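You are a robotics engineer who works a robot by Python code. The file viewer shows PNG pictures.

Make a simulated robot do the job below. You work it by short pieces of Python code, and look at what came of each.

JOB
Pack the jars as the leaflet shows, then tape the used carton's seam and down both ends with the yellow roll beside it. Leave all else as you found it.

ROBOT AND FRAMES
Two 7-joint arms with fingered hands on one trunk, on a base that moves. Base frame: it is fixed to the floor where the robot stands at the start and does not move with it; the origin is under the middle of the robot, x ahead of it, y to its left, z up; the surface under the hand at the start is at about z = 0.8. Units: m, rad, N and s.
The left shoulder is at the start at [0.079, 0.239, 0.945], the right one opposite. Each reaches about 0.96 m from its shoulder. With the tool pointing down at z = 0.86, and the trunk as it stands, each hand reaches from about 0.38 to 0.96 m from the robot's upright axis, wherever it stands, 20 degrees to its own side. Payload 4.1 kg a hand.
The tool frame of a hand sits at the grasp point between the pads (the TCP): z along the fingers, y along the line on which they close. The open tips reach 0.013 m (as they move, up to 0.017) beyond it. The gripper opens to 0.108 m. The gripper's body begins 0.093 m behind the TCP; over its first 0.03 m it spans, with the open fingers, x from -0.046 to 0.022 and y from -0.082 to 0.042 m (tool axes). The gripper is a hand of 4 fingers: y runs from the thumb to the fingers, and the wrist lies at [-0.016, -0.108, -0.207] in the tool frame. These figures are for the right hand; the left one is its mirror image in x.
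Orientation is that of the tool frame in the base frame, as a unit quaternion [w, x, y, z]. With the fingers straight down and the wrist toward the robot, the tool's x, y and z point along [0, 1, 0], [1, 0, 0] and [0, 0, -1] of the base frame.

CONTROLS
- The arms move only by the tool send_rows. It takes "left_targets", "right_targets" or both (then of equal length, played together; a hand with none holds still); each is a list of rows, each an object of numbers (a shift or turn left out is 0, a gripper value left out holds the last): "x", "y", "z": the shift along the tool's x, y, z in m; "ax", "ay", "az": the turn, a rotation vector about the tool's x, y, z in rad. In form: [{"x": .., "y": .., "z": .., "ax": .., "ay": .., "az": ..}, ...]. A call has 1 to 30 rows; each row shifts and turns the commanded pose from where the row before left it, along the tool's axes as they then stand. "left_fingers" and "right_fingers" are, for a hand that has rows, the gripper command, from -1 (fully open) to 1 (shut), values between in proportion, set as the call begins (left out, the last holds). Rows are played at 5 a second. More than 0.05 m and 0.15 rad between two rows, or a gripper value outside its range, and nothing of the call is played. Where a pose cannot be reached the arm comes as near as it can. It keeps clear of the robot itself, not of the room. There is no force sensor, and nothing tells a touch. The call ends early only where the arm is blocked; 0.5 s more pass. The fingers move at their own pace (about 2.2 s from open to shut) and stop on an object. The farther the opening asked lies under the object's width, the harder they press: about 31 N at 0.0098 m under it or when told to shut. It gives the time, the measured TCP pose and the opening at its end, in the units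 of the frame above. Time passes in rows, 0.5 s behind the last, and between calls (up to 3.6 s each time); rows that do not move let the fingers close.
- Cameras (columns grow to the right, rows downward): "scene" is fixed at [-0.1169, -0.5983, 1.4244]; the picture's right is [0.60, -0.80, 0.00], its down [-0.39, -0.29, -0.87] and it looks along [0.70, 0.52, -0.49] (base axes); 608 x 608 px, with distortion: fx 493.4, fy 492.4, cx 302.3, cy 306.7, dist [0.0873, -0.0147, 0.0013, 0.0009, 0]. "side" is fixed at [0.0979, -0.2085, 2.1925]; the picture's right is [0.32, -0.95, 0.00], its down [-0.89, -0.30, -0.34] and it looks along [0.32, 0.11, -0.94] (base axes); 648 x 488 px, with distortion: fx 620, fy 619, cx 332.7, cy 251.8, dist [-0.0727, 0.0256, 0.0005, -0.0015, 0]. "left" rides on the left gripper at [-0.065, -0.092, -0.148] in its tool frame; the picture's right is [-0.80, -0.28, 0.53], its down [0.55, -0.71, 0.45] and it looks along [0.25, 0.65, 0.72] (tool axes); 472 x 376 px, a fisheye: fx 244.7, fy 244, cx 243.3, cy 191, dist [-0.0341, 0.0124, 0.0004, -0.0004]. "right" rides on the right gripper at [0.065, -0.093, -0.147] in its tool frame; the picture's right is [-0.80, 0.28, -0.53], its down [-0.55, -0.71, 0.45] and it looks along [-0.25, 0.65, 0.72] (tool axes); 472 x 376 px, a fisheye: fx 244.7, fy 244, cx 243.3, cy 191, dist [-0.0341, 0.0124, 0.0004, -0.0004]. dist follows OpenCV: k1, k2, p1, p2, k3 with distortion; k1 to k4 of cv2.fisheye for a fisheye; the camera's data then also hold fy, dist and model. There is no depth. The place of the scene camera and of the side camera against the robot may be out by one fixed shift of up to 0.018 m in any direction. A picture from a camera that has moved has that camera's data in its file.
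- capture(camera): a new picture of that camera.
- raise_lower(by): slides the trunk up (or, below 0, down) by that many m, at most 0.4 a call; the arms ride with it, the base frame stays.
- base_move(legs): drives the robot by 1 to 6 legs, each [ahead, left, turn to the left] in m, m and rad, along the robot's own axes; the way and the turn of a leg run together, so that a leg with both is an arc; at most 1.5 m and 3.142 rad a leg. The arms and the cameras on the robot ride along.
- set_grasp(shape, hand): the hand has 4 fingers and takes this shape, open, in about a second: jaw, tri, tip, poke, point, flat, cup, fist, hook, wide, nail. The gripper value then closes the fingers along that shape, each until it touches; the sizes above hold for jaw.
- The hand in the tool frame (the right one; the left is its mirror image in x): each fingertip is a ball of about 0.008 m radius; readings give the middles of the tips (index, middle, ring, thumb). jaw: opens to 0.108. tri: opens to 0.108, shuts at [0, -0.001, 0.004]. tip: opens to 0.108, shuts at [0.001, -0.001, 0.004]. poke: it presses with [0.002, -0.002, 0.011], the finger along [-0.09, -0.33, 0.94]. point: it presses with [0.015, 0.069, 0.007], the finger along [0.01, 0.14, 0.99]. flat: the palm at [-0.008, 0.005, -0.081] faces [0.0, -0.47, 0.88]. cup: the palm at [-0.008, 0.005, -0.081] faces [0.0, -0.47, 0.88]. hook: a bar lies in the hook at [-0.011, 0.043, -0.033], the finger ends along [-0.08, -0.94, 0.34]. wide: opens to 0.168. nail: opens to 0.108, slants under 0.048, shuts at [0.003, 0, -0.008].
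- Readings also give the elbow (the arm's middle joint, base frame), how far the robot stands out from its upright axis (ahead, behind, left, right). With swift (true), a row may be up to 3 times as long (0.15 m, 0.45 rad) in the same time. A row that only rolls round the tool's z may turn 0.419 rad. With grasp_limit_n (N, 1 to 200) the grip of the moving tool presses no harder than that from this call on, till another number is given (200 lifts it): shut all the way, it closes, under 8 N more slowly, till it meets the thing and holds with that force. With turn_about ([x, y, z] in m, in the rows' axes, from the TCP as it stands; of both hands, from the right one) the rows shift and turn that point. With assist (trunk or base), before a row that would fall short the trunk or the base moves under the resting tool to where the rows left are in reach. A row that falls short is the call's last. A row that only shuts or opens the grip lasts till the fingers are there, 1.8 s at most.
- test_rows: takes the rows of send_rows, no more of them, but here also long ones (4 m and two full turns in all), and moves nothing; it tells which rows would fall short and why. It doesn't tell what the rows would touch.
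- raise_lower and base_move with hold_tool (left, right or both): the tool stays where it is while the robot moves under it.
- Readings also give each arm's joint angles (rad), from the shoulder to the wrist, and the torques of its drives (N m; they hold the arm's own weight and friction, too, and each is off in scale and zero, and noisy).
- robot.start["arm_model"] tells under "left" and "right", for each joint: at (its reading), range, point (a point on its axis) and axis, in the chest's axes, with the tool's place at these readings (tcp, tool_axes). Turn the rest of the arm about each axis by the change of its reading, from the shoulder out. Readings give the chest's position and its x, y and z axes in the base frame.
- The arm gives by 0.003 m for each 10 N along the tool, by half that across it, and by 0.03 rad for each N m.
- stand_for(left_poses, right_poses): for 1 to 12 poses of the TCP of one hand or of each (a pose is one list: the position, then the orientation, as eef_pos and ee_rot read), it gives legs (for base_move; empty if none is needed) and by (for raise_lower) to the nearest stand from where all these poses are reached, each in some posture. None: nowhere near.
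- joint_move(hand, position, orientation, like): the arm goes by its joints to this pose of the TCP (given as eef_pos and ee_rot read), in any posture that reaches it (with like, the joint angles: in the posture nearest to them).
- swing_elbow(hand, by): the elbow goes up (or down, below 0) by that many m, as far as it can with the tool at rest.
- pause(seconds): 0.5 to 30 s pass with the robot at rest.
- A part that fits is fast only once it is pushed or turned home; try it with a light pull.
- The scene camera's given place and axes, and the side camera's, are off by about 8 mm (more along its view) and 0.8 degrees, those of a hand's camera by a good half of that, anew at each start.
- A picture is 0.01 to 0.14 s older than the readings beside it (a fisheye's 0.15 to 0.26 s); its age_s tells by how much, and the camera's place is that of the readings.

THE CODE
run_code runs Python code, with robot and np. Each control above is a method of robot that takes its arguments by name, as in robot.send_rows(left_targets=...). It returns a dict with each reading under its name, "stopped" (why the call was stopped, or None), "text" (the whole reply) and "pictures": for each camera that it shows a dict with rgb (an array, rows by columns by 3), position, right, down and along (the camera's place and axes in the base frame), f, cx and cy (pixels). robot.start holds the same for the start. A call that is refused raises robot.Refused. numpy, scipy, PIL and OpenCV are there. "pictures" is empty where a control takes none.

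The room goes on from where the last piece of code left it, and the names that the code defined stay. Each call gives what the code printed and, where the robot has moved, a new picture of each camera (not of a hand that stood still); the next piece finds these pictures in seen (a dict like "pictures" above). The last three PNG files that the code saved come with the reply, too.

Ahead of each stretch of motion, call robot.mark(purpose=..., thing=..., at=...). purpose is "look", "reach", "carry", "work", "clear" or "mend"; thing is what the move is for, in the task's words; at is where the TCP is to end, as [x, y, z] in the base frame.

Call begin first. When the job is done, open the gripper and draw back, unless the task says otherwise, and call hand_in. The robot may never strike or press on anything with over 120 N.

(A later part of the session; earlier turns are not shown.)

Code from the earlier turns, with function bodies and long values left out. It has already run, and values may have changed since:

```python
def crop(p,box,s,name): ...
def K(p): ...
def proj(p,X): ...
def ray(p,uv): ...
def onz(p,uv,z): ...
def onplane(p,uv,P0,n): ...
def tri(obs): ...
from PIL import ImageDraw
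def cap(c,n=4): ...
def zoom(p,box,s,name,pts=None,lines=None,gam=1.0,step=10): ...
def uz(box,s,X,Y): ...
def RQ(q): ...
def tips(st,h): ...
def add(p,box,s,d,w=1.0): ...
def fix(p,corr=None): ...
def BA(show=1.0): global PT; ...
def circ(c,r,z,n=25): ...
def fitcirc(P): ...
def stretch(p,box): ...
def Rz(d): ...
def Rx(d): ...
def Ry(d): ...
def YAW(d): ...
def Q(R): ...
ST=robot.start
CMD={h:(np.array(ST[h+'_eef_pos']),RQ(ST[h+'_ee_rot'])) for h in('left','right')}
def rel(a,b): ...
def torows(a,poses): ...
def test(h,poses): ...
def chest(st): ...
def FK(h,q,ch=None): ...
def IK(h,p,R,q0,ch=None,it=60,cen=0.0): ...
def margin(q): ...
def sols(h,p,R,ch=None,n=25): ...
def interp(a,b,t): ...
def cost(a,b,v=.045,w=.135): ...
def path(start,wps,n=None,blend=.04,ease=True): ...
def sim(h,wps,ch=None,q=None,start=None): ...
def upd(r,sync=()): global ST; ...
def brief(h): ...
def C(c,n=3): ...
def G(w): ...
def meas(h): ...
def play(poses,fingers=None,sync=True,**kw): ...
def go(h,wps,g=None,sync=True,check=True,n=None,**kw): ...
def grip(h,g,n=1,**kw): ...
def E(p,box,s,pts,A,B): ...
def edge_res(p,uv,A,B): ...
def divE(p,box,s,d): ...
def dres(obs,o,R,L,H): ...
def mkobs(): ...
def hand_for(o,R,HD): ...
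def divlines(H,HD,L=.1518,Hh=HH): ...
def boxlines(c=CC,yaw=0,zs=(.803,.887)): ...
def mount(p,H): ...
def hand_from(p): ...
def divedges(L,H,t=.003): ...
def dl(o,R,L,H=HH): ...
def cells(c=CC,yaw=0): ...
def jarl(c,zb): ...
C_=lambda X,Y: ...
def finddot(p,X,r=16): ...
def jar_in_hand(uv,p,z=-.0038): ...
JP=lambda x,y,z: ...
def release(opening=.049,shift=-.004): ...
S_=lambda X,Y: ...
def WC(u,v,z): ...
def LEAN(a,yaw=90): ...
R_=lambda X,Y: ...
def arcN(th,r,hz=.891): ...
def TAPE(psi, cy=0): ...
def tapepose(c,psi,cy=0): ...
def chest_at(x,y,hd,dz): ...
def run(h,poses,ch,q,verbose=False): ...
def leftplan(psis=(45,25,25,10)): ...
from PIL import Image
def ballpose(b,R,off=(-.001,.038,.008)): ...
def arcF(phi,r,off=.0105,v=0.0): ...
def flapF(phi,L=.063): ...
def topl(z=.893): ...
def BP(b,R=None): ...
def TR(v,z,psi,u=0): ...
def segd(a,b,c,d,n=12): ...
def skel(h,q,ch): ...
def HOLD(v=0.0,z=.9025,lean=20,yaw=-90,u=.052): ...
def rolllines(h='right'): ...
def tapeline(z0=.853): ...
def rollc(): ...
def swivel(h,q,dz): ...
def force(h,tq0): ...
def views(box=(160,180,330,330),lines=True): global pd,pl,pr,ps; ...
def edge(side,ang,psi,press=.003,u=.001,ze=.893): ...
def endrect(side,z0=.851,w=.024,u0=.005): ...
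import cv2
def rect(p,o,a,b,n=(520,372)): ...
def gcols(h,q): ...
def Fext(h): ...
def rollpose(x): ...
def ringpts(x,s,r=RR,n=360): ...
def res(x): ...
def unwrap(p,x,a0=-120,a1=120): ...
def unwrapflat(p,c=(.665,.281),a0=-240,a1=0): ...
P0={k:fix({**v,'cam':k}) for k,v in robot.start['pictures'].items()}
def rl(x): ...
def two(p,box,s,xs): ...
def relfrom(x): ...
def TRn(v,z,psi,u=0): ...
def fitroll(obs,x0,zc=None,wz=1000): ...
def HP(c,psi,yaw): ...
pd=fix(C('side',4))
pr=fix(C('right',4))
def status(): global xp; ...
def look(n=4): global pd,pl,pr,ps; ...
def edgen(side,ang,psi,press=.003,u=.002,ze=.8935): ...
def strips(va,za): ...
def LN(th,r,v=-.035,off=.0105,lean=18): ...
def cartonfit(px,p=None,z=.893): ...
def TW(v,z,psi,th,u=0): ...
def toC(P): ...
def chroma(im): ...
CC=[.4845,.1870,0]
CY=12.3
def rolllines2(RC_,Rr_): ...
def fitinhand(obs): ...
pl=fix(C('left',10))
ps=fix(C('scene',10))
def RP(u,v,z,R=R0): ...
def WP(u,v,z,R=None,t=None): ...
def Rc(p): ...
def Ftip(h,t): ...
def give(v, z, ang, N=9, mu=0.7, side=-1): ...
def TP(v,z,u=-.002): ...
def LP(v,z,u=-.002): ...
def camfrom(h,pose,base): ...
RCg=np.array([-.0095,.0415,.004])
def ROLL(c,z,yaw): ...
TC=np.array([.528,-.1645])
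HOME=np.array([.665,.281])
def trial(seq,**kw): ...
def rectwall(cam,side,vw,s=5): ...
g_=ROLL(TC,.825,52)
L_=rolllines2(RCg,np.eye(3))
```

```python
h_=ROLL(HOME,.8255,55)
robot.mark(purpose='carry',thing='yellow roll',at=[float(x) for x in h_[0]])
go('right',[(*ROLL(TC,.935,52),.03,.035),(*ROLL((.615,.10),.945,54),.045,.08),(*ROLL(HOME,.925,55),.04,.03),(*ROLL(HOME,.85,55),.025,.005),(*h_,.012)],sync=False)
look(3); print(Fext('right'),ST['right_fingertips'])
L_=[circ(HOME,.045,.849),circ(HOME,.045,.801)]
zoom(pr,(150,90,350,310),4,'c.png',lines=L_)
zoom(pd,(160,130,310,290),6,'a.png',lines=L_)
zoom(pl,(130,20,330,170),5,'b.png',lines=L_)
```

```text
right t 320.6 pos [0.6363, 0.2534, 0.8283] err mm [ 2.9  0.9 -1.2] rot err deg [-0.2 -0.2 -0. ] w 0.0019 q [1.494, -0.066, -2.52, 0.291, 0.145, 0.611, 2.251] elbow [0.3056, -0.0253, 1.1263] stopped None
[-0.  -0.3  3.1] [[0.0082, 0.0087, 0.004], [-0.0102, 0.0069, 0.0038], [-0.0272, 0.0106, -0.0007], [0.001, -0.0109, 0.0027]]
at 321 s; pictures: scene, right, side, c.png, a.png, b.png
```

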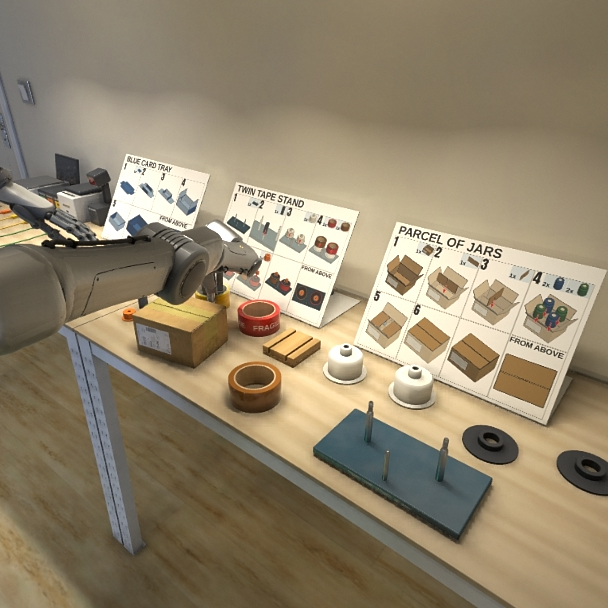

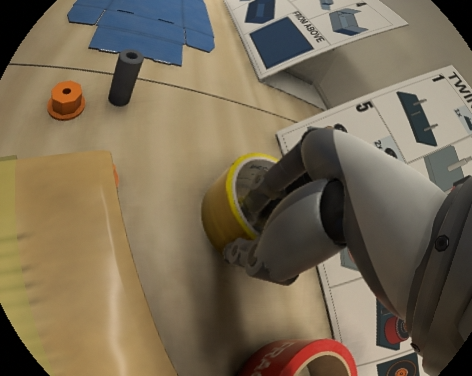

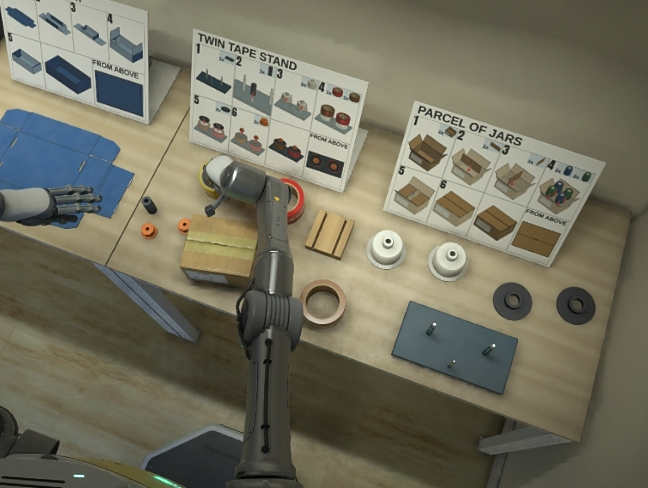

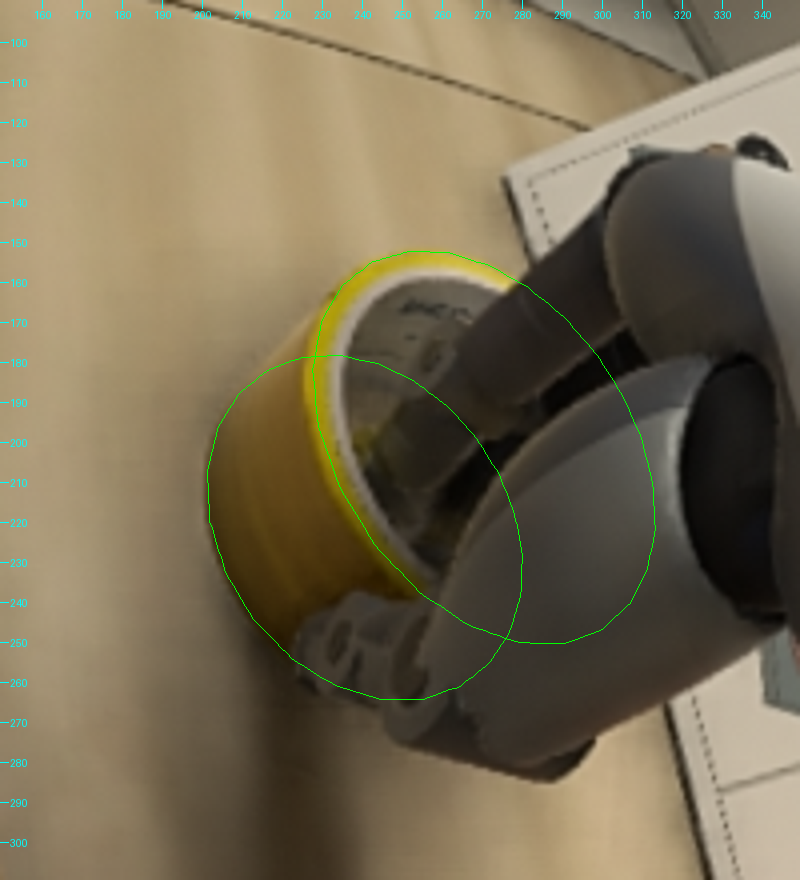

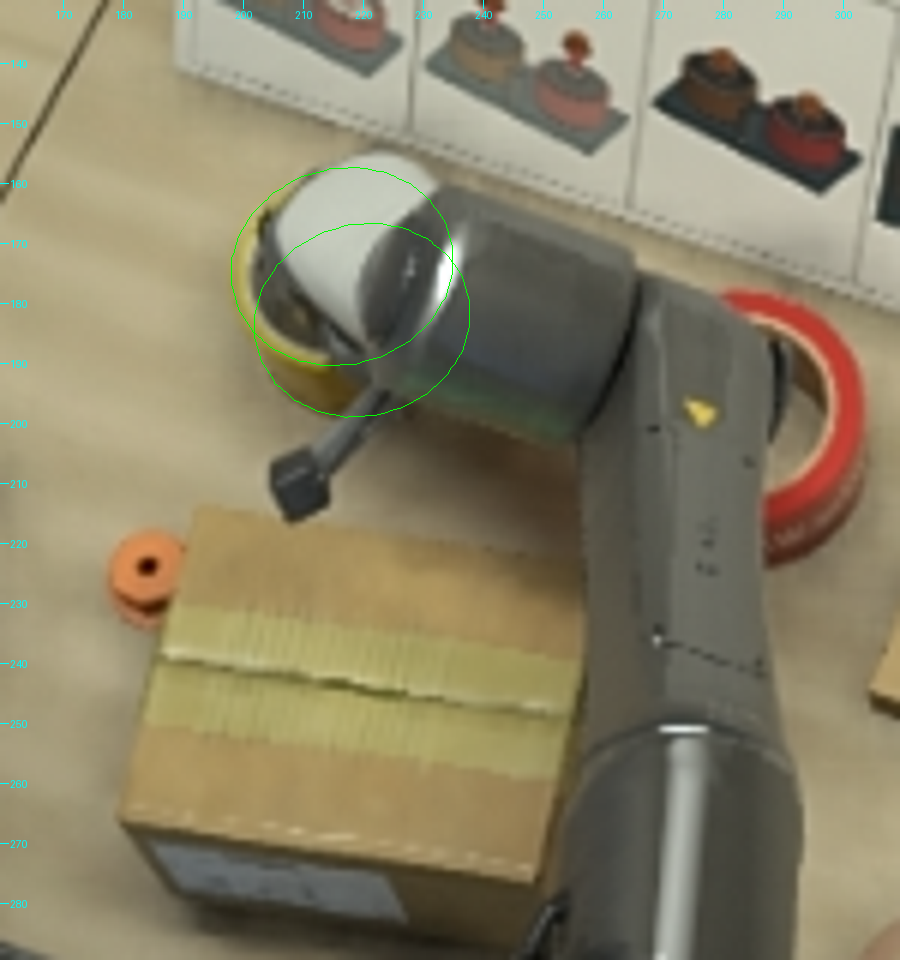

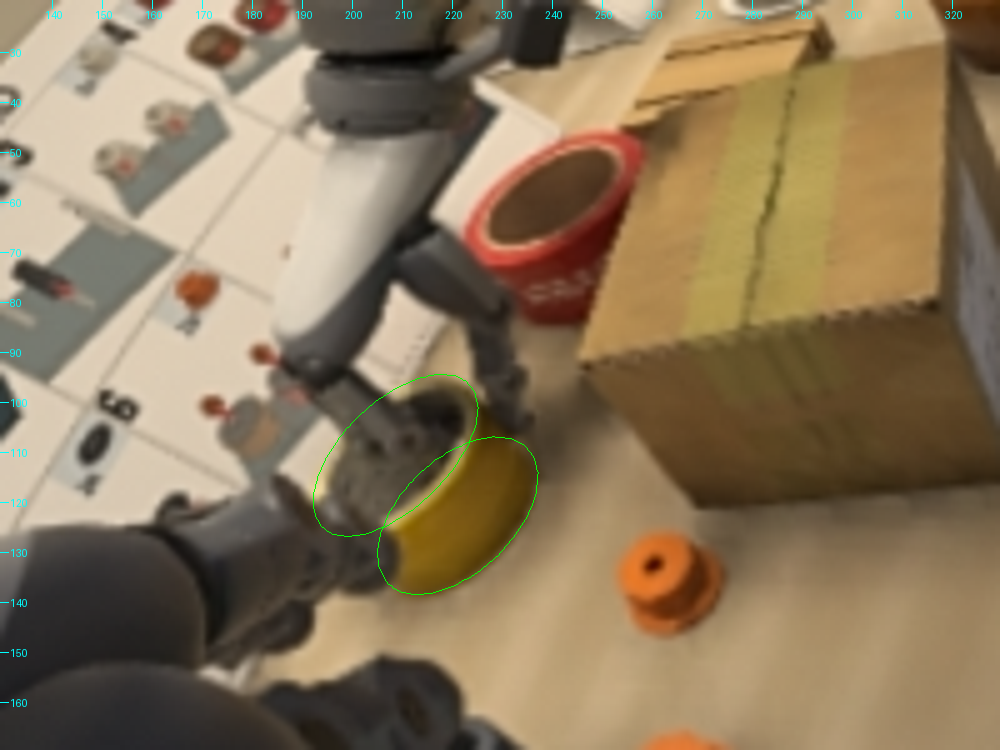

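```python
END=(np.array([.47,-.06,1.02]),YAW(58))
robot.mark(purpose='clear',thing='yellow roll',at=[float(x) for x in END[0]])
grip('right',G(.032))
pq,Rq=CMD['right']
full=path((pq,Rq),[(pq+np.array([0,0,.125]),Rq,.028,.035),(*END,.045)])
k_=next(i for i,x in enumerate(full) if x[0][2]>.885)+1
t_=robot.test_rows(right_targets=torows((pq,Rq),full))['text']; print(t_[:120],k_,len(full)); assert 'fall short' not in t_
play({'right':full[:k_]},sync=False)
play({'right':full[k_:]},{'right':-1},sync=False)
look(8)
q0=fix(P0['side']); s0=fix(P0['scene'])
a_=np.concatenate([q0['rgb'][90:400,90:620],pd['rgb'][90:400,90:620]],0)
Image.fromarray(a_).resize((1060,1240),Image.BICUBIC).save('a.png')
b_=np.concatenate([s0['rgb'][220:540,90:608],ps['rgb'][220:540,90:608]],0)
Image.fromarray(b_).resize((1036,1280),Image.BICUBIC).save('b.png')
zoom(pd,(130,140,310,310),6,'c.png',lines=[circ(HOME,.045,.849)])
```

```text
right t 322.3 pos [0.6361, 0.2534, 0.8281] err mm [ 2.7  0.9 -1.4] rot err deg [-0.  -0.1 -0. ] w 0.0348 q [1.494, -0.066, -2.52, 0.291, 0.143, 0.613, 2.253] elbow [0.3056, -0.0253, 1.1263] stopped None
[[0.0089, 0.0236, 0.0039], [-0.0097, 0.023, 0.0039], [-0.0267, 0.0251, 0.0], [-0.0019, -0.0252, 0.0032]]
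every row is in reach
right fingertips at the last pose, as now bent (base frame): [[0.474, -0.035, 1.016], [0.49, -0.04 3 14
right t 323.3 pos [0.6362, 0.2526, 0.8938] err mm [ 2.8  0.1 -0.5] rot err deg [-0.1 -0.2 -0. ] w 0.035 q [1.627, 0.065, -2.225, 0.504, -0.232, 0.583, 2.421] elbow [0.3246, -0.0482, 1.1934] stopped None
right t 326.0 pos [0.4682, -0.0581, 1.0219] err mm [-1.8  1.9  1.9] rot err deg [ 0.1 -0.1 -0.2] w 0.1052 q [1.986, 1.098, -2.285, 1.819, -0.576, 0.309, 2.389] elbow [0.2244, -0.3709, 1.3993] stopped None
at 326 s; pictures: scene, right, side, a.png, b.png, c.png
```

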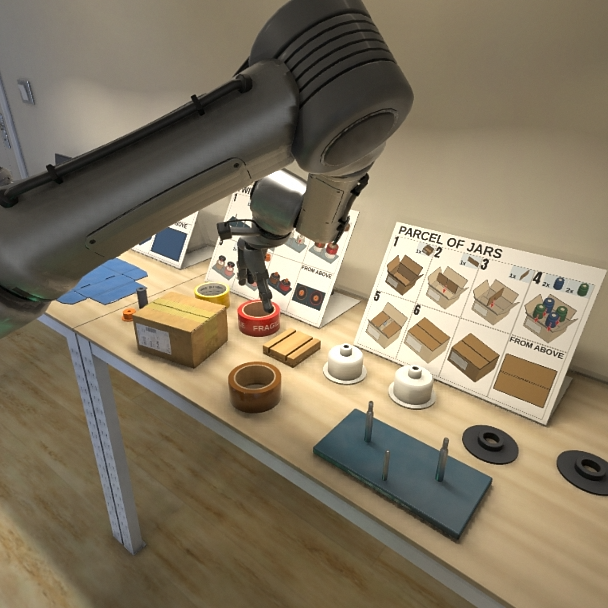

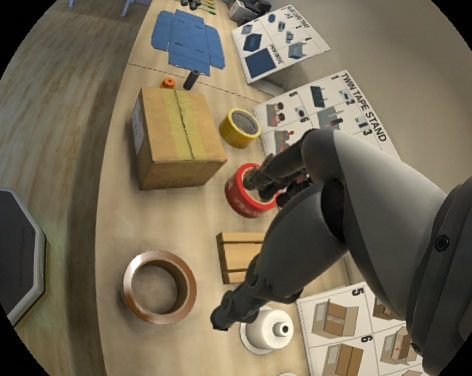

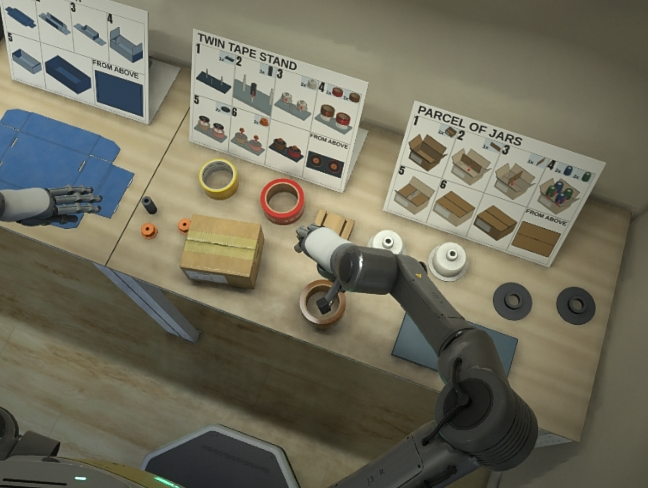

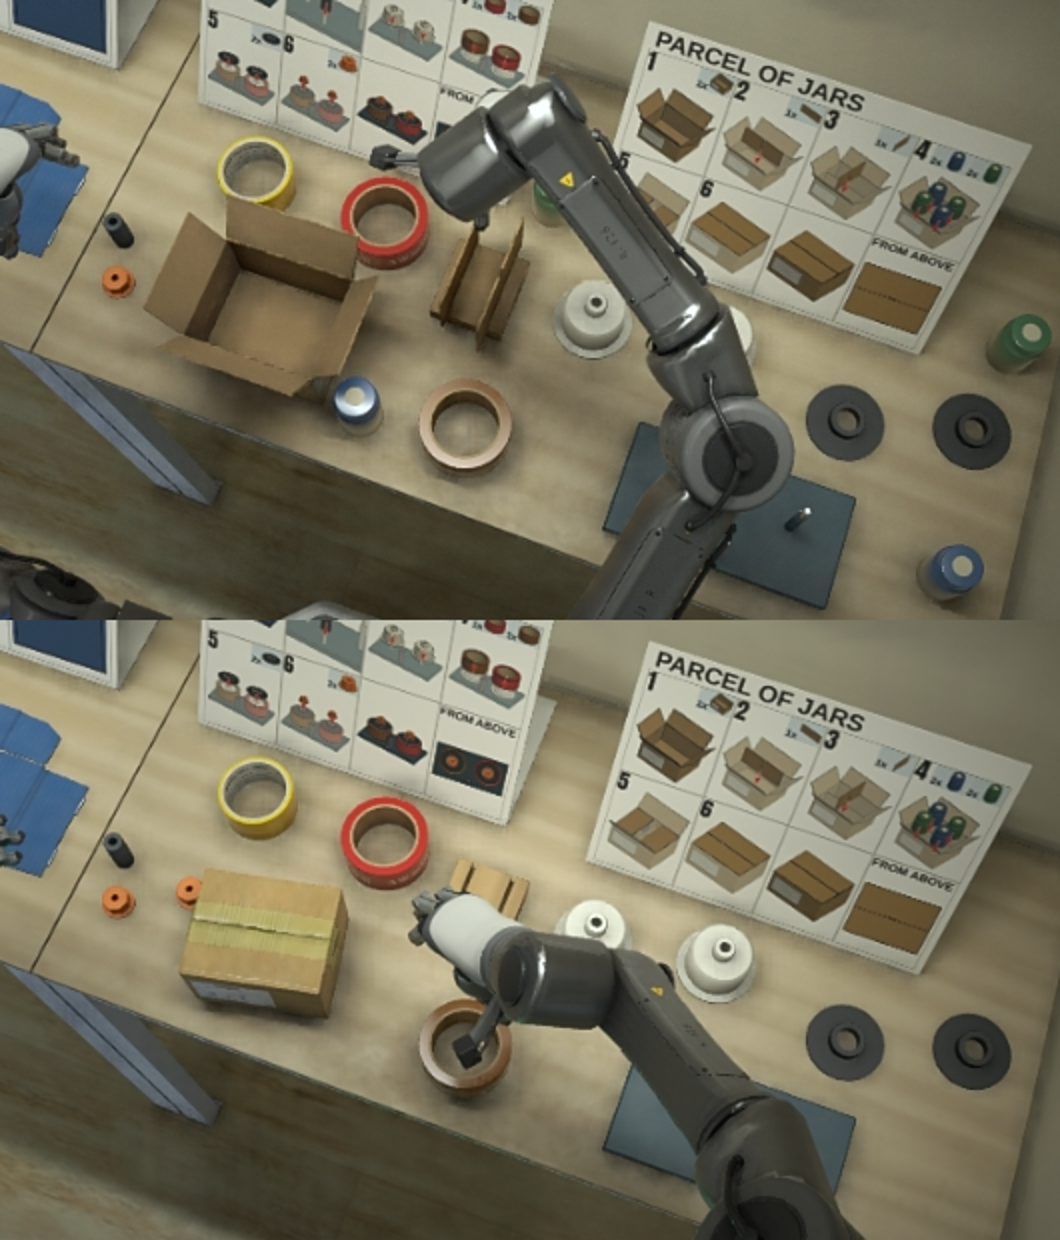

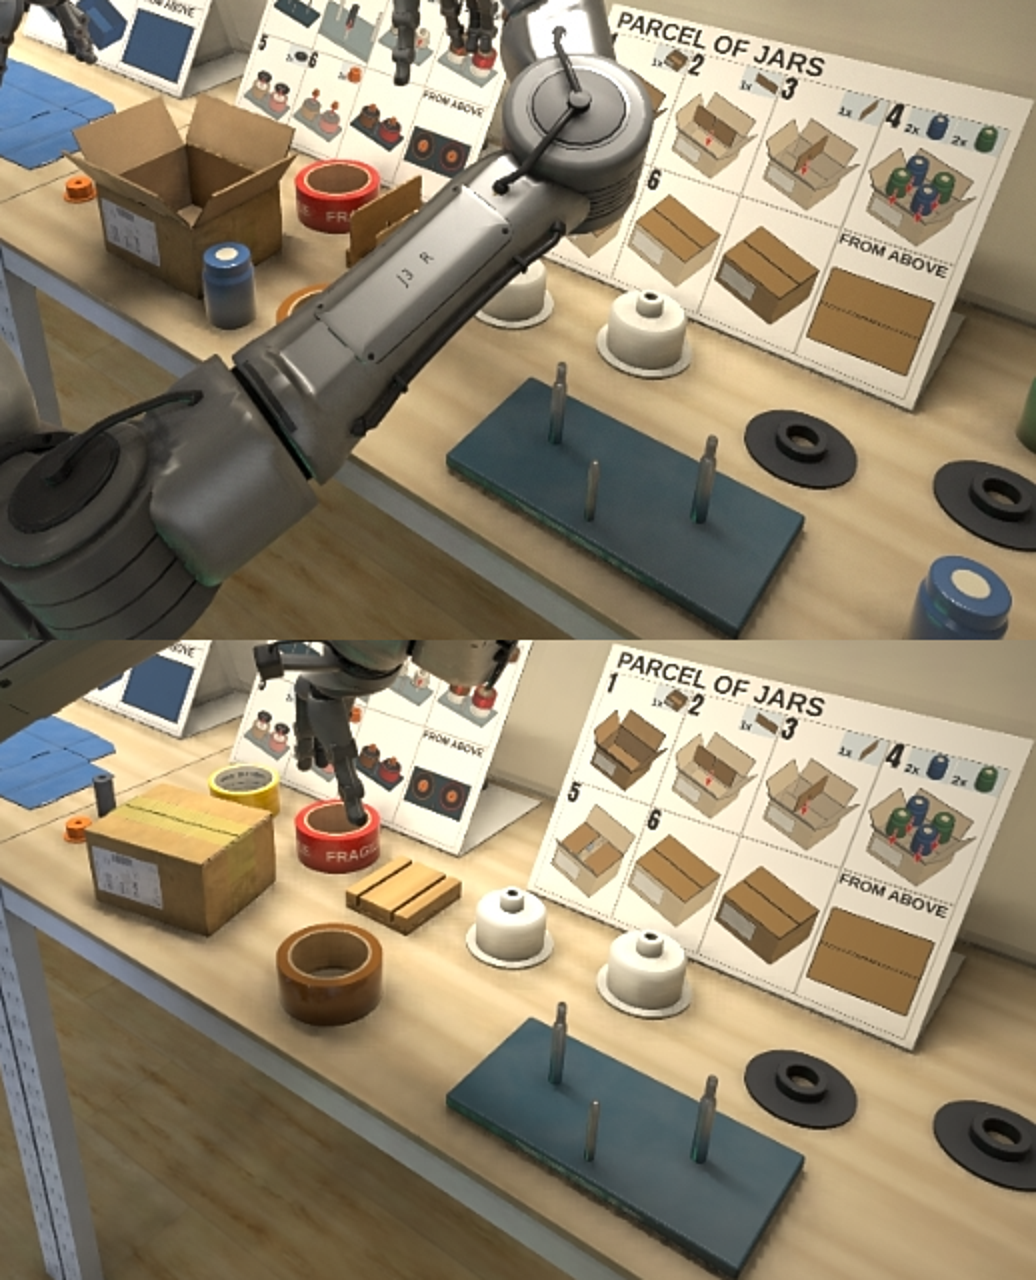

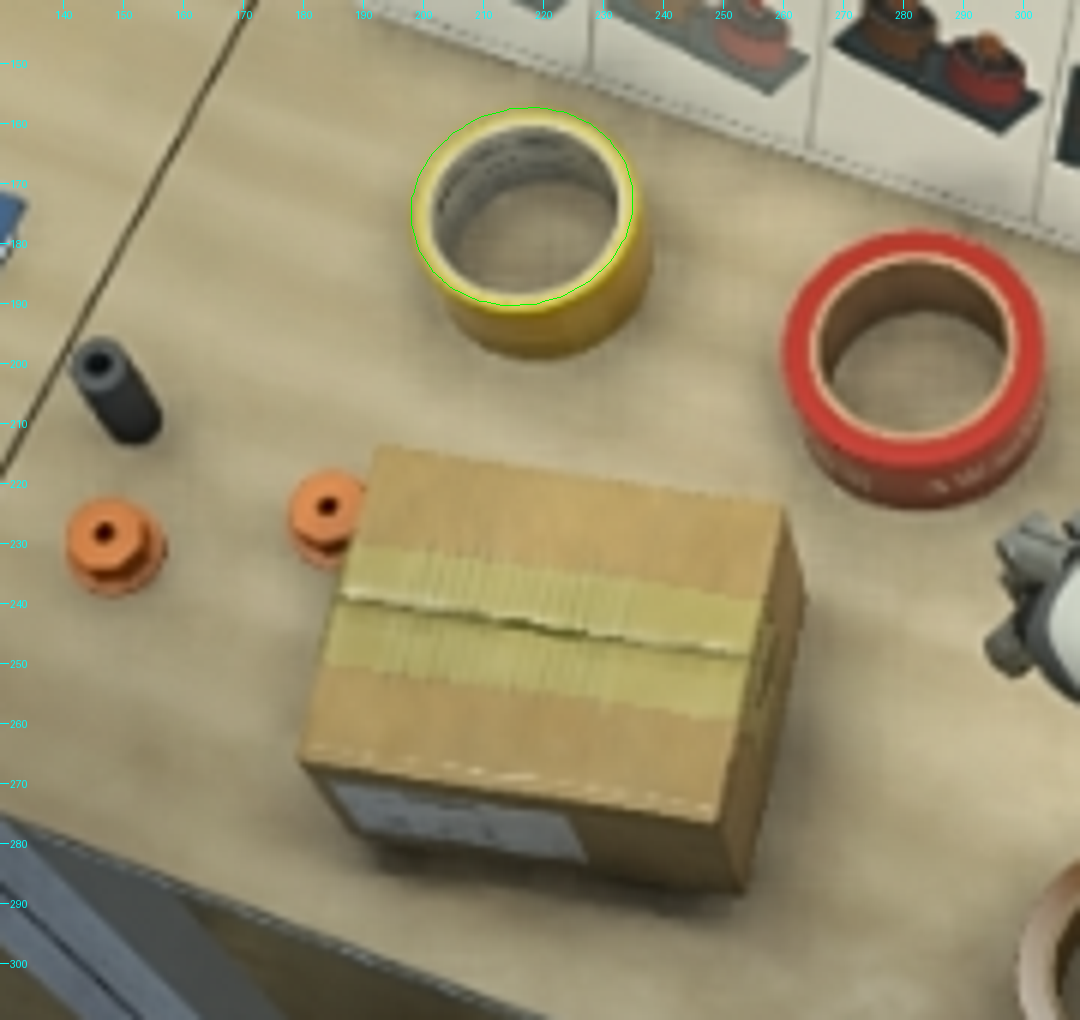

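```python
look(10)
rectwall(pl,1,.081).save('a.png'); rectwall(ps,-1,-.078).save('b.png')
zoom(pr,(120,70,270,200),7,'c.png',gam=.8)
print(ST['left_fingertips'],ST['right_grip_width'],meas('left')[0],meas('right')[0])
```

```text
[[-0.0129, 0.1044, -0.0273], [0.0115, 0.1151, -0.0207], [0.0352, 0.1046, -0.026], [-0.0143, 0.0541, -0.0291]] 0.1052 [0.3711 0.5093 0.991 ] [ 0.4682 -0.0581  1.0219]
at 326 s; pictures: a.png, b.png, c.png
```

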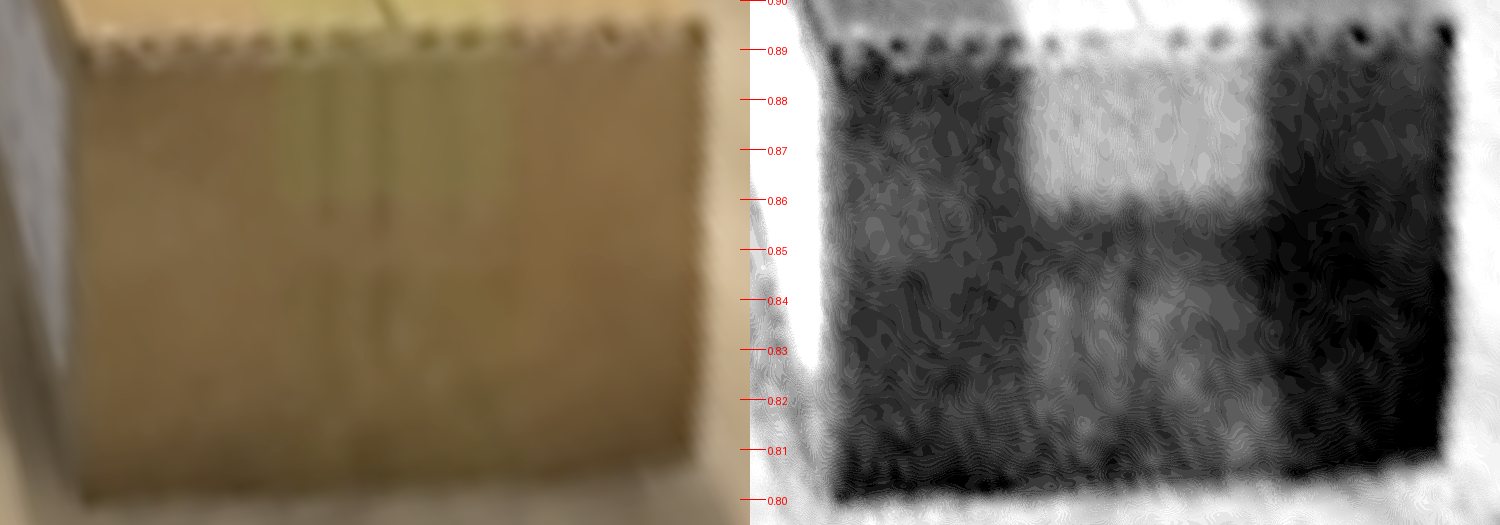

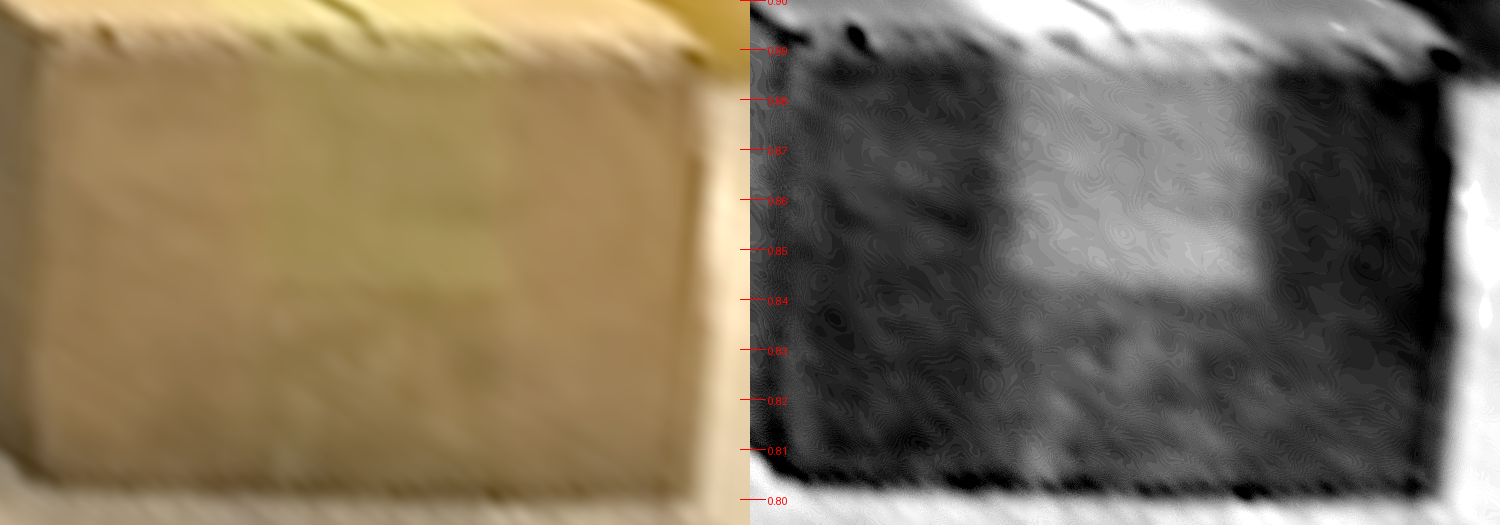

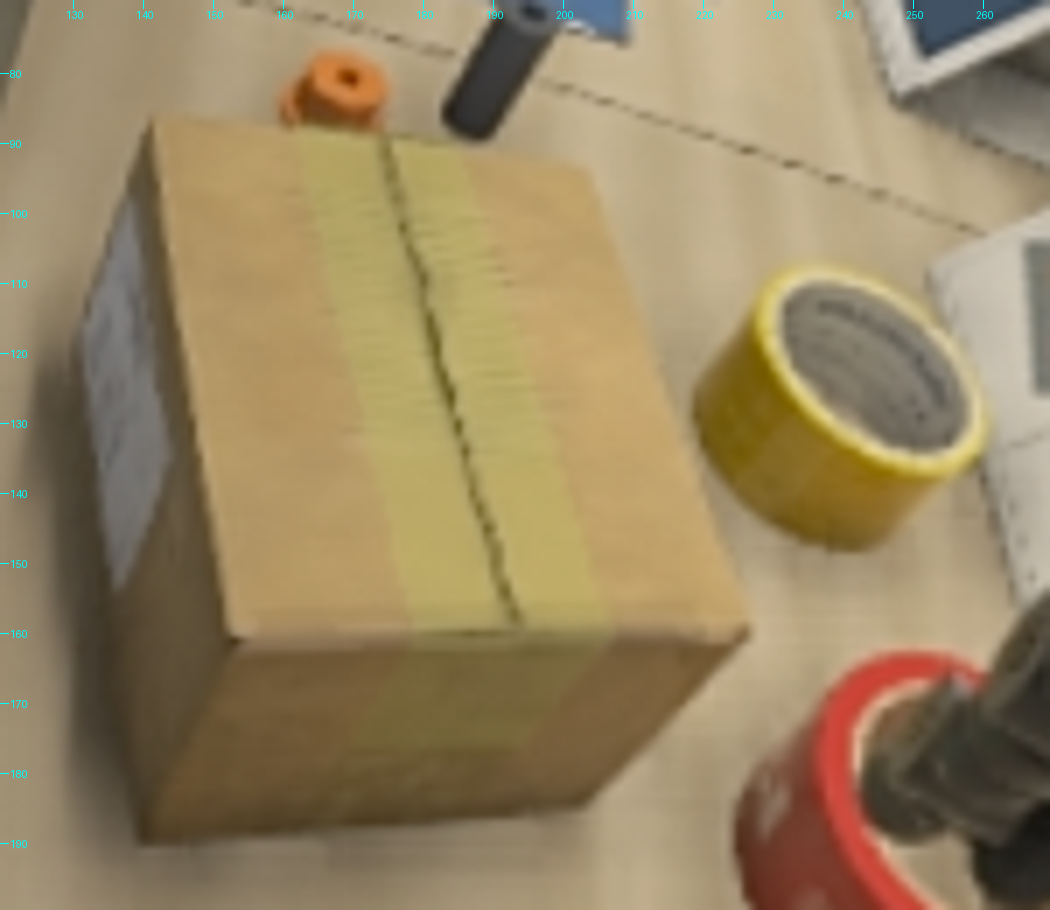

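Request:
hand_in()

```text
Handed in.
```

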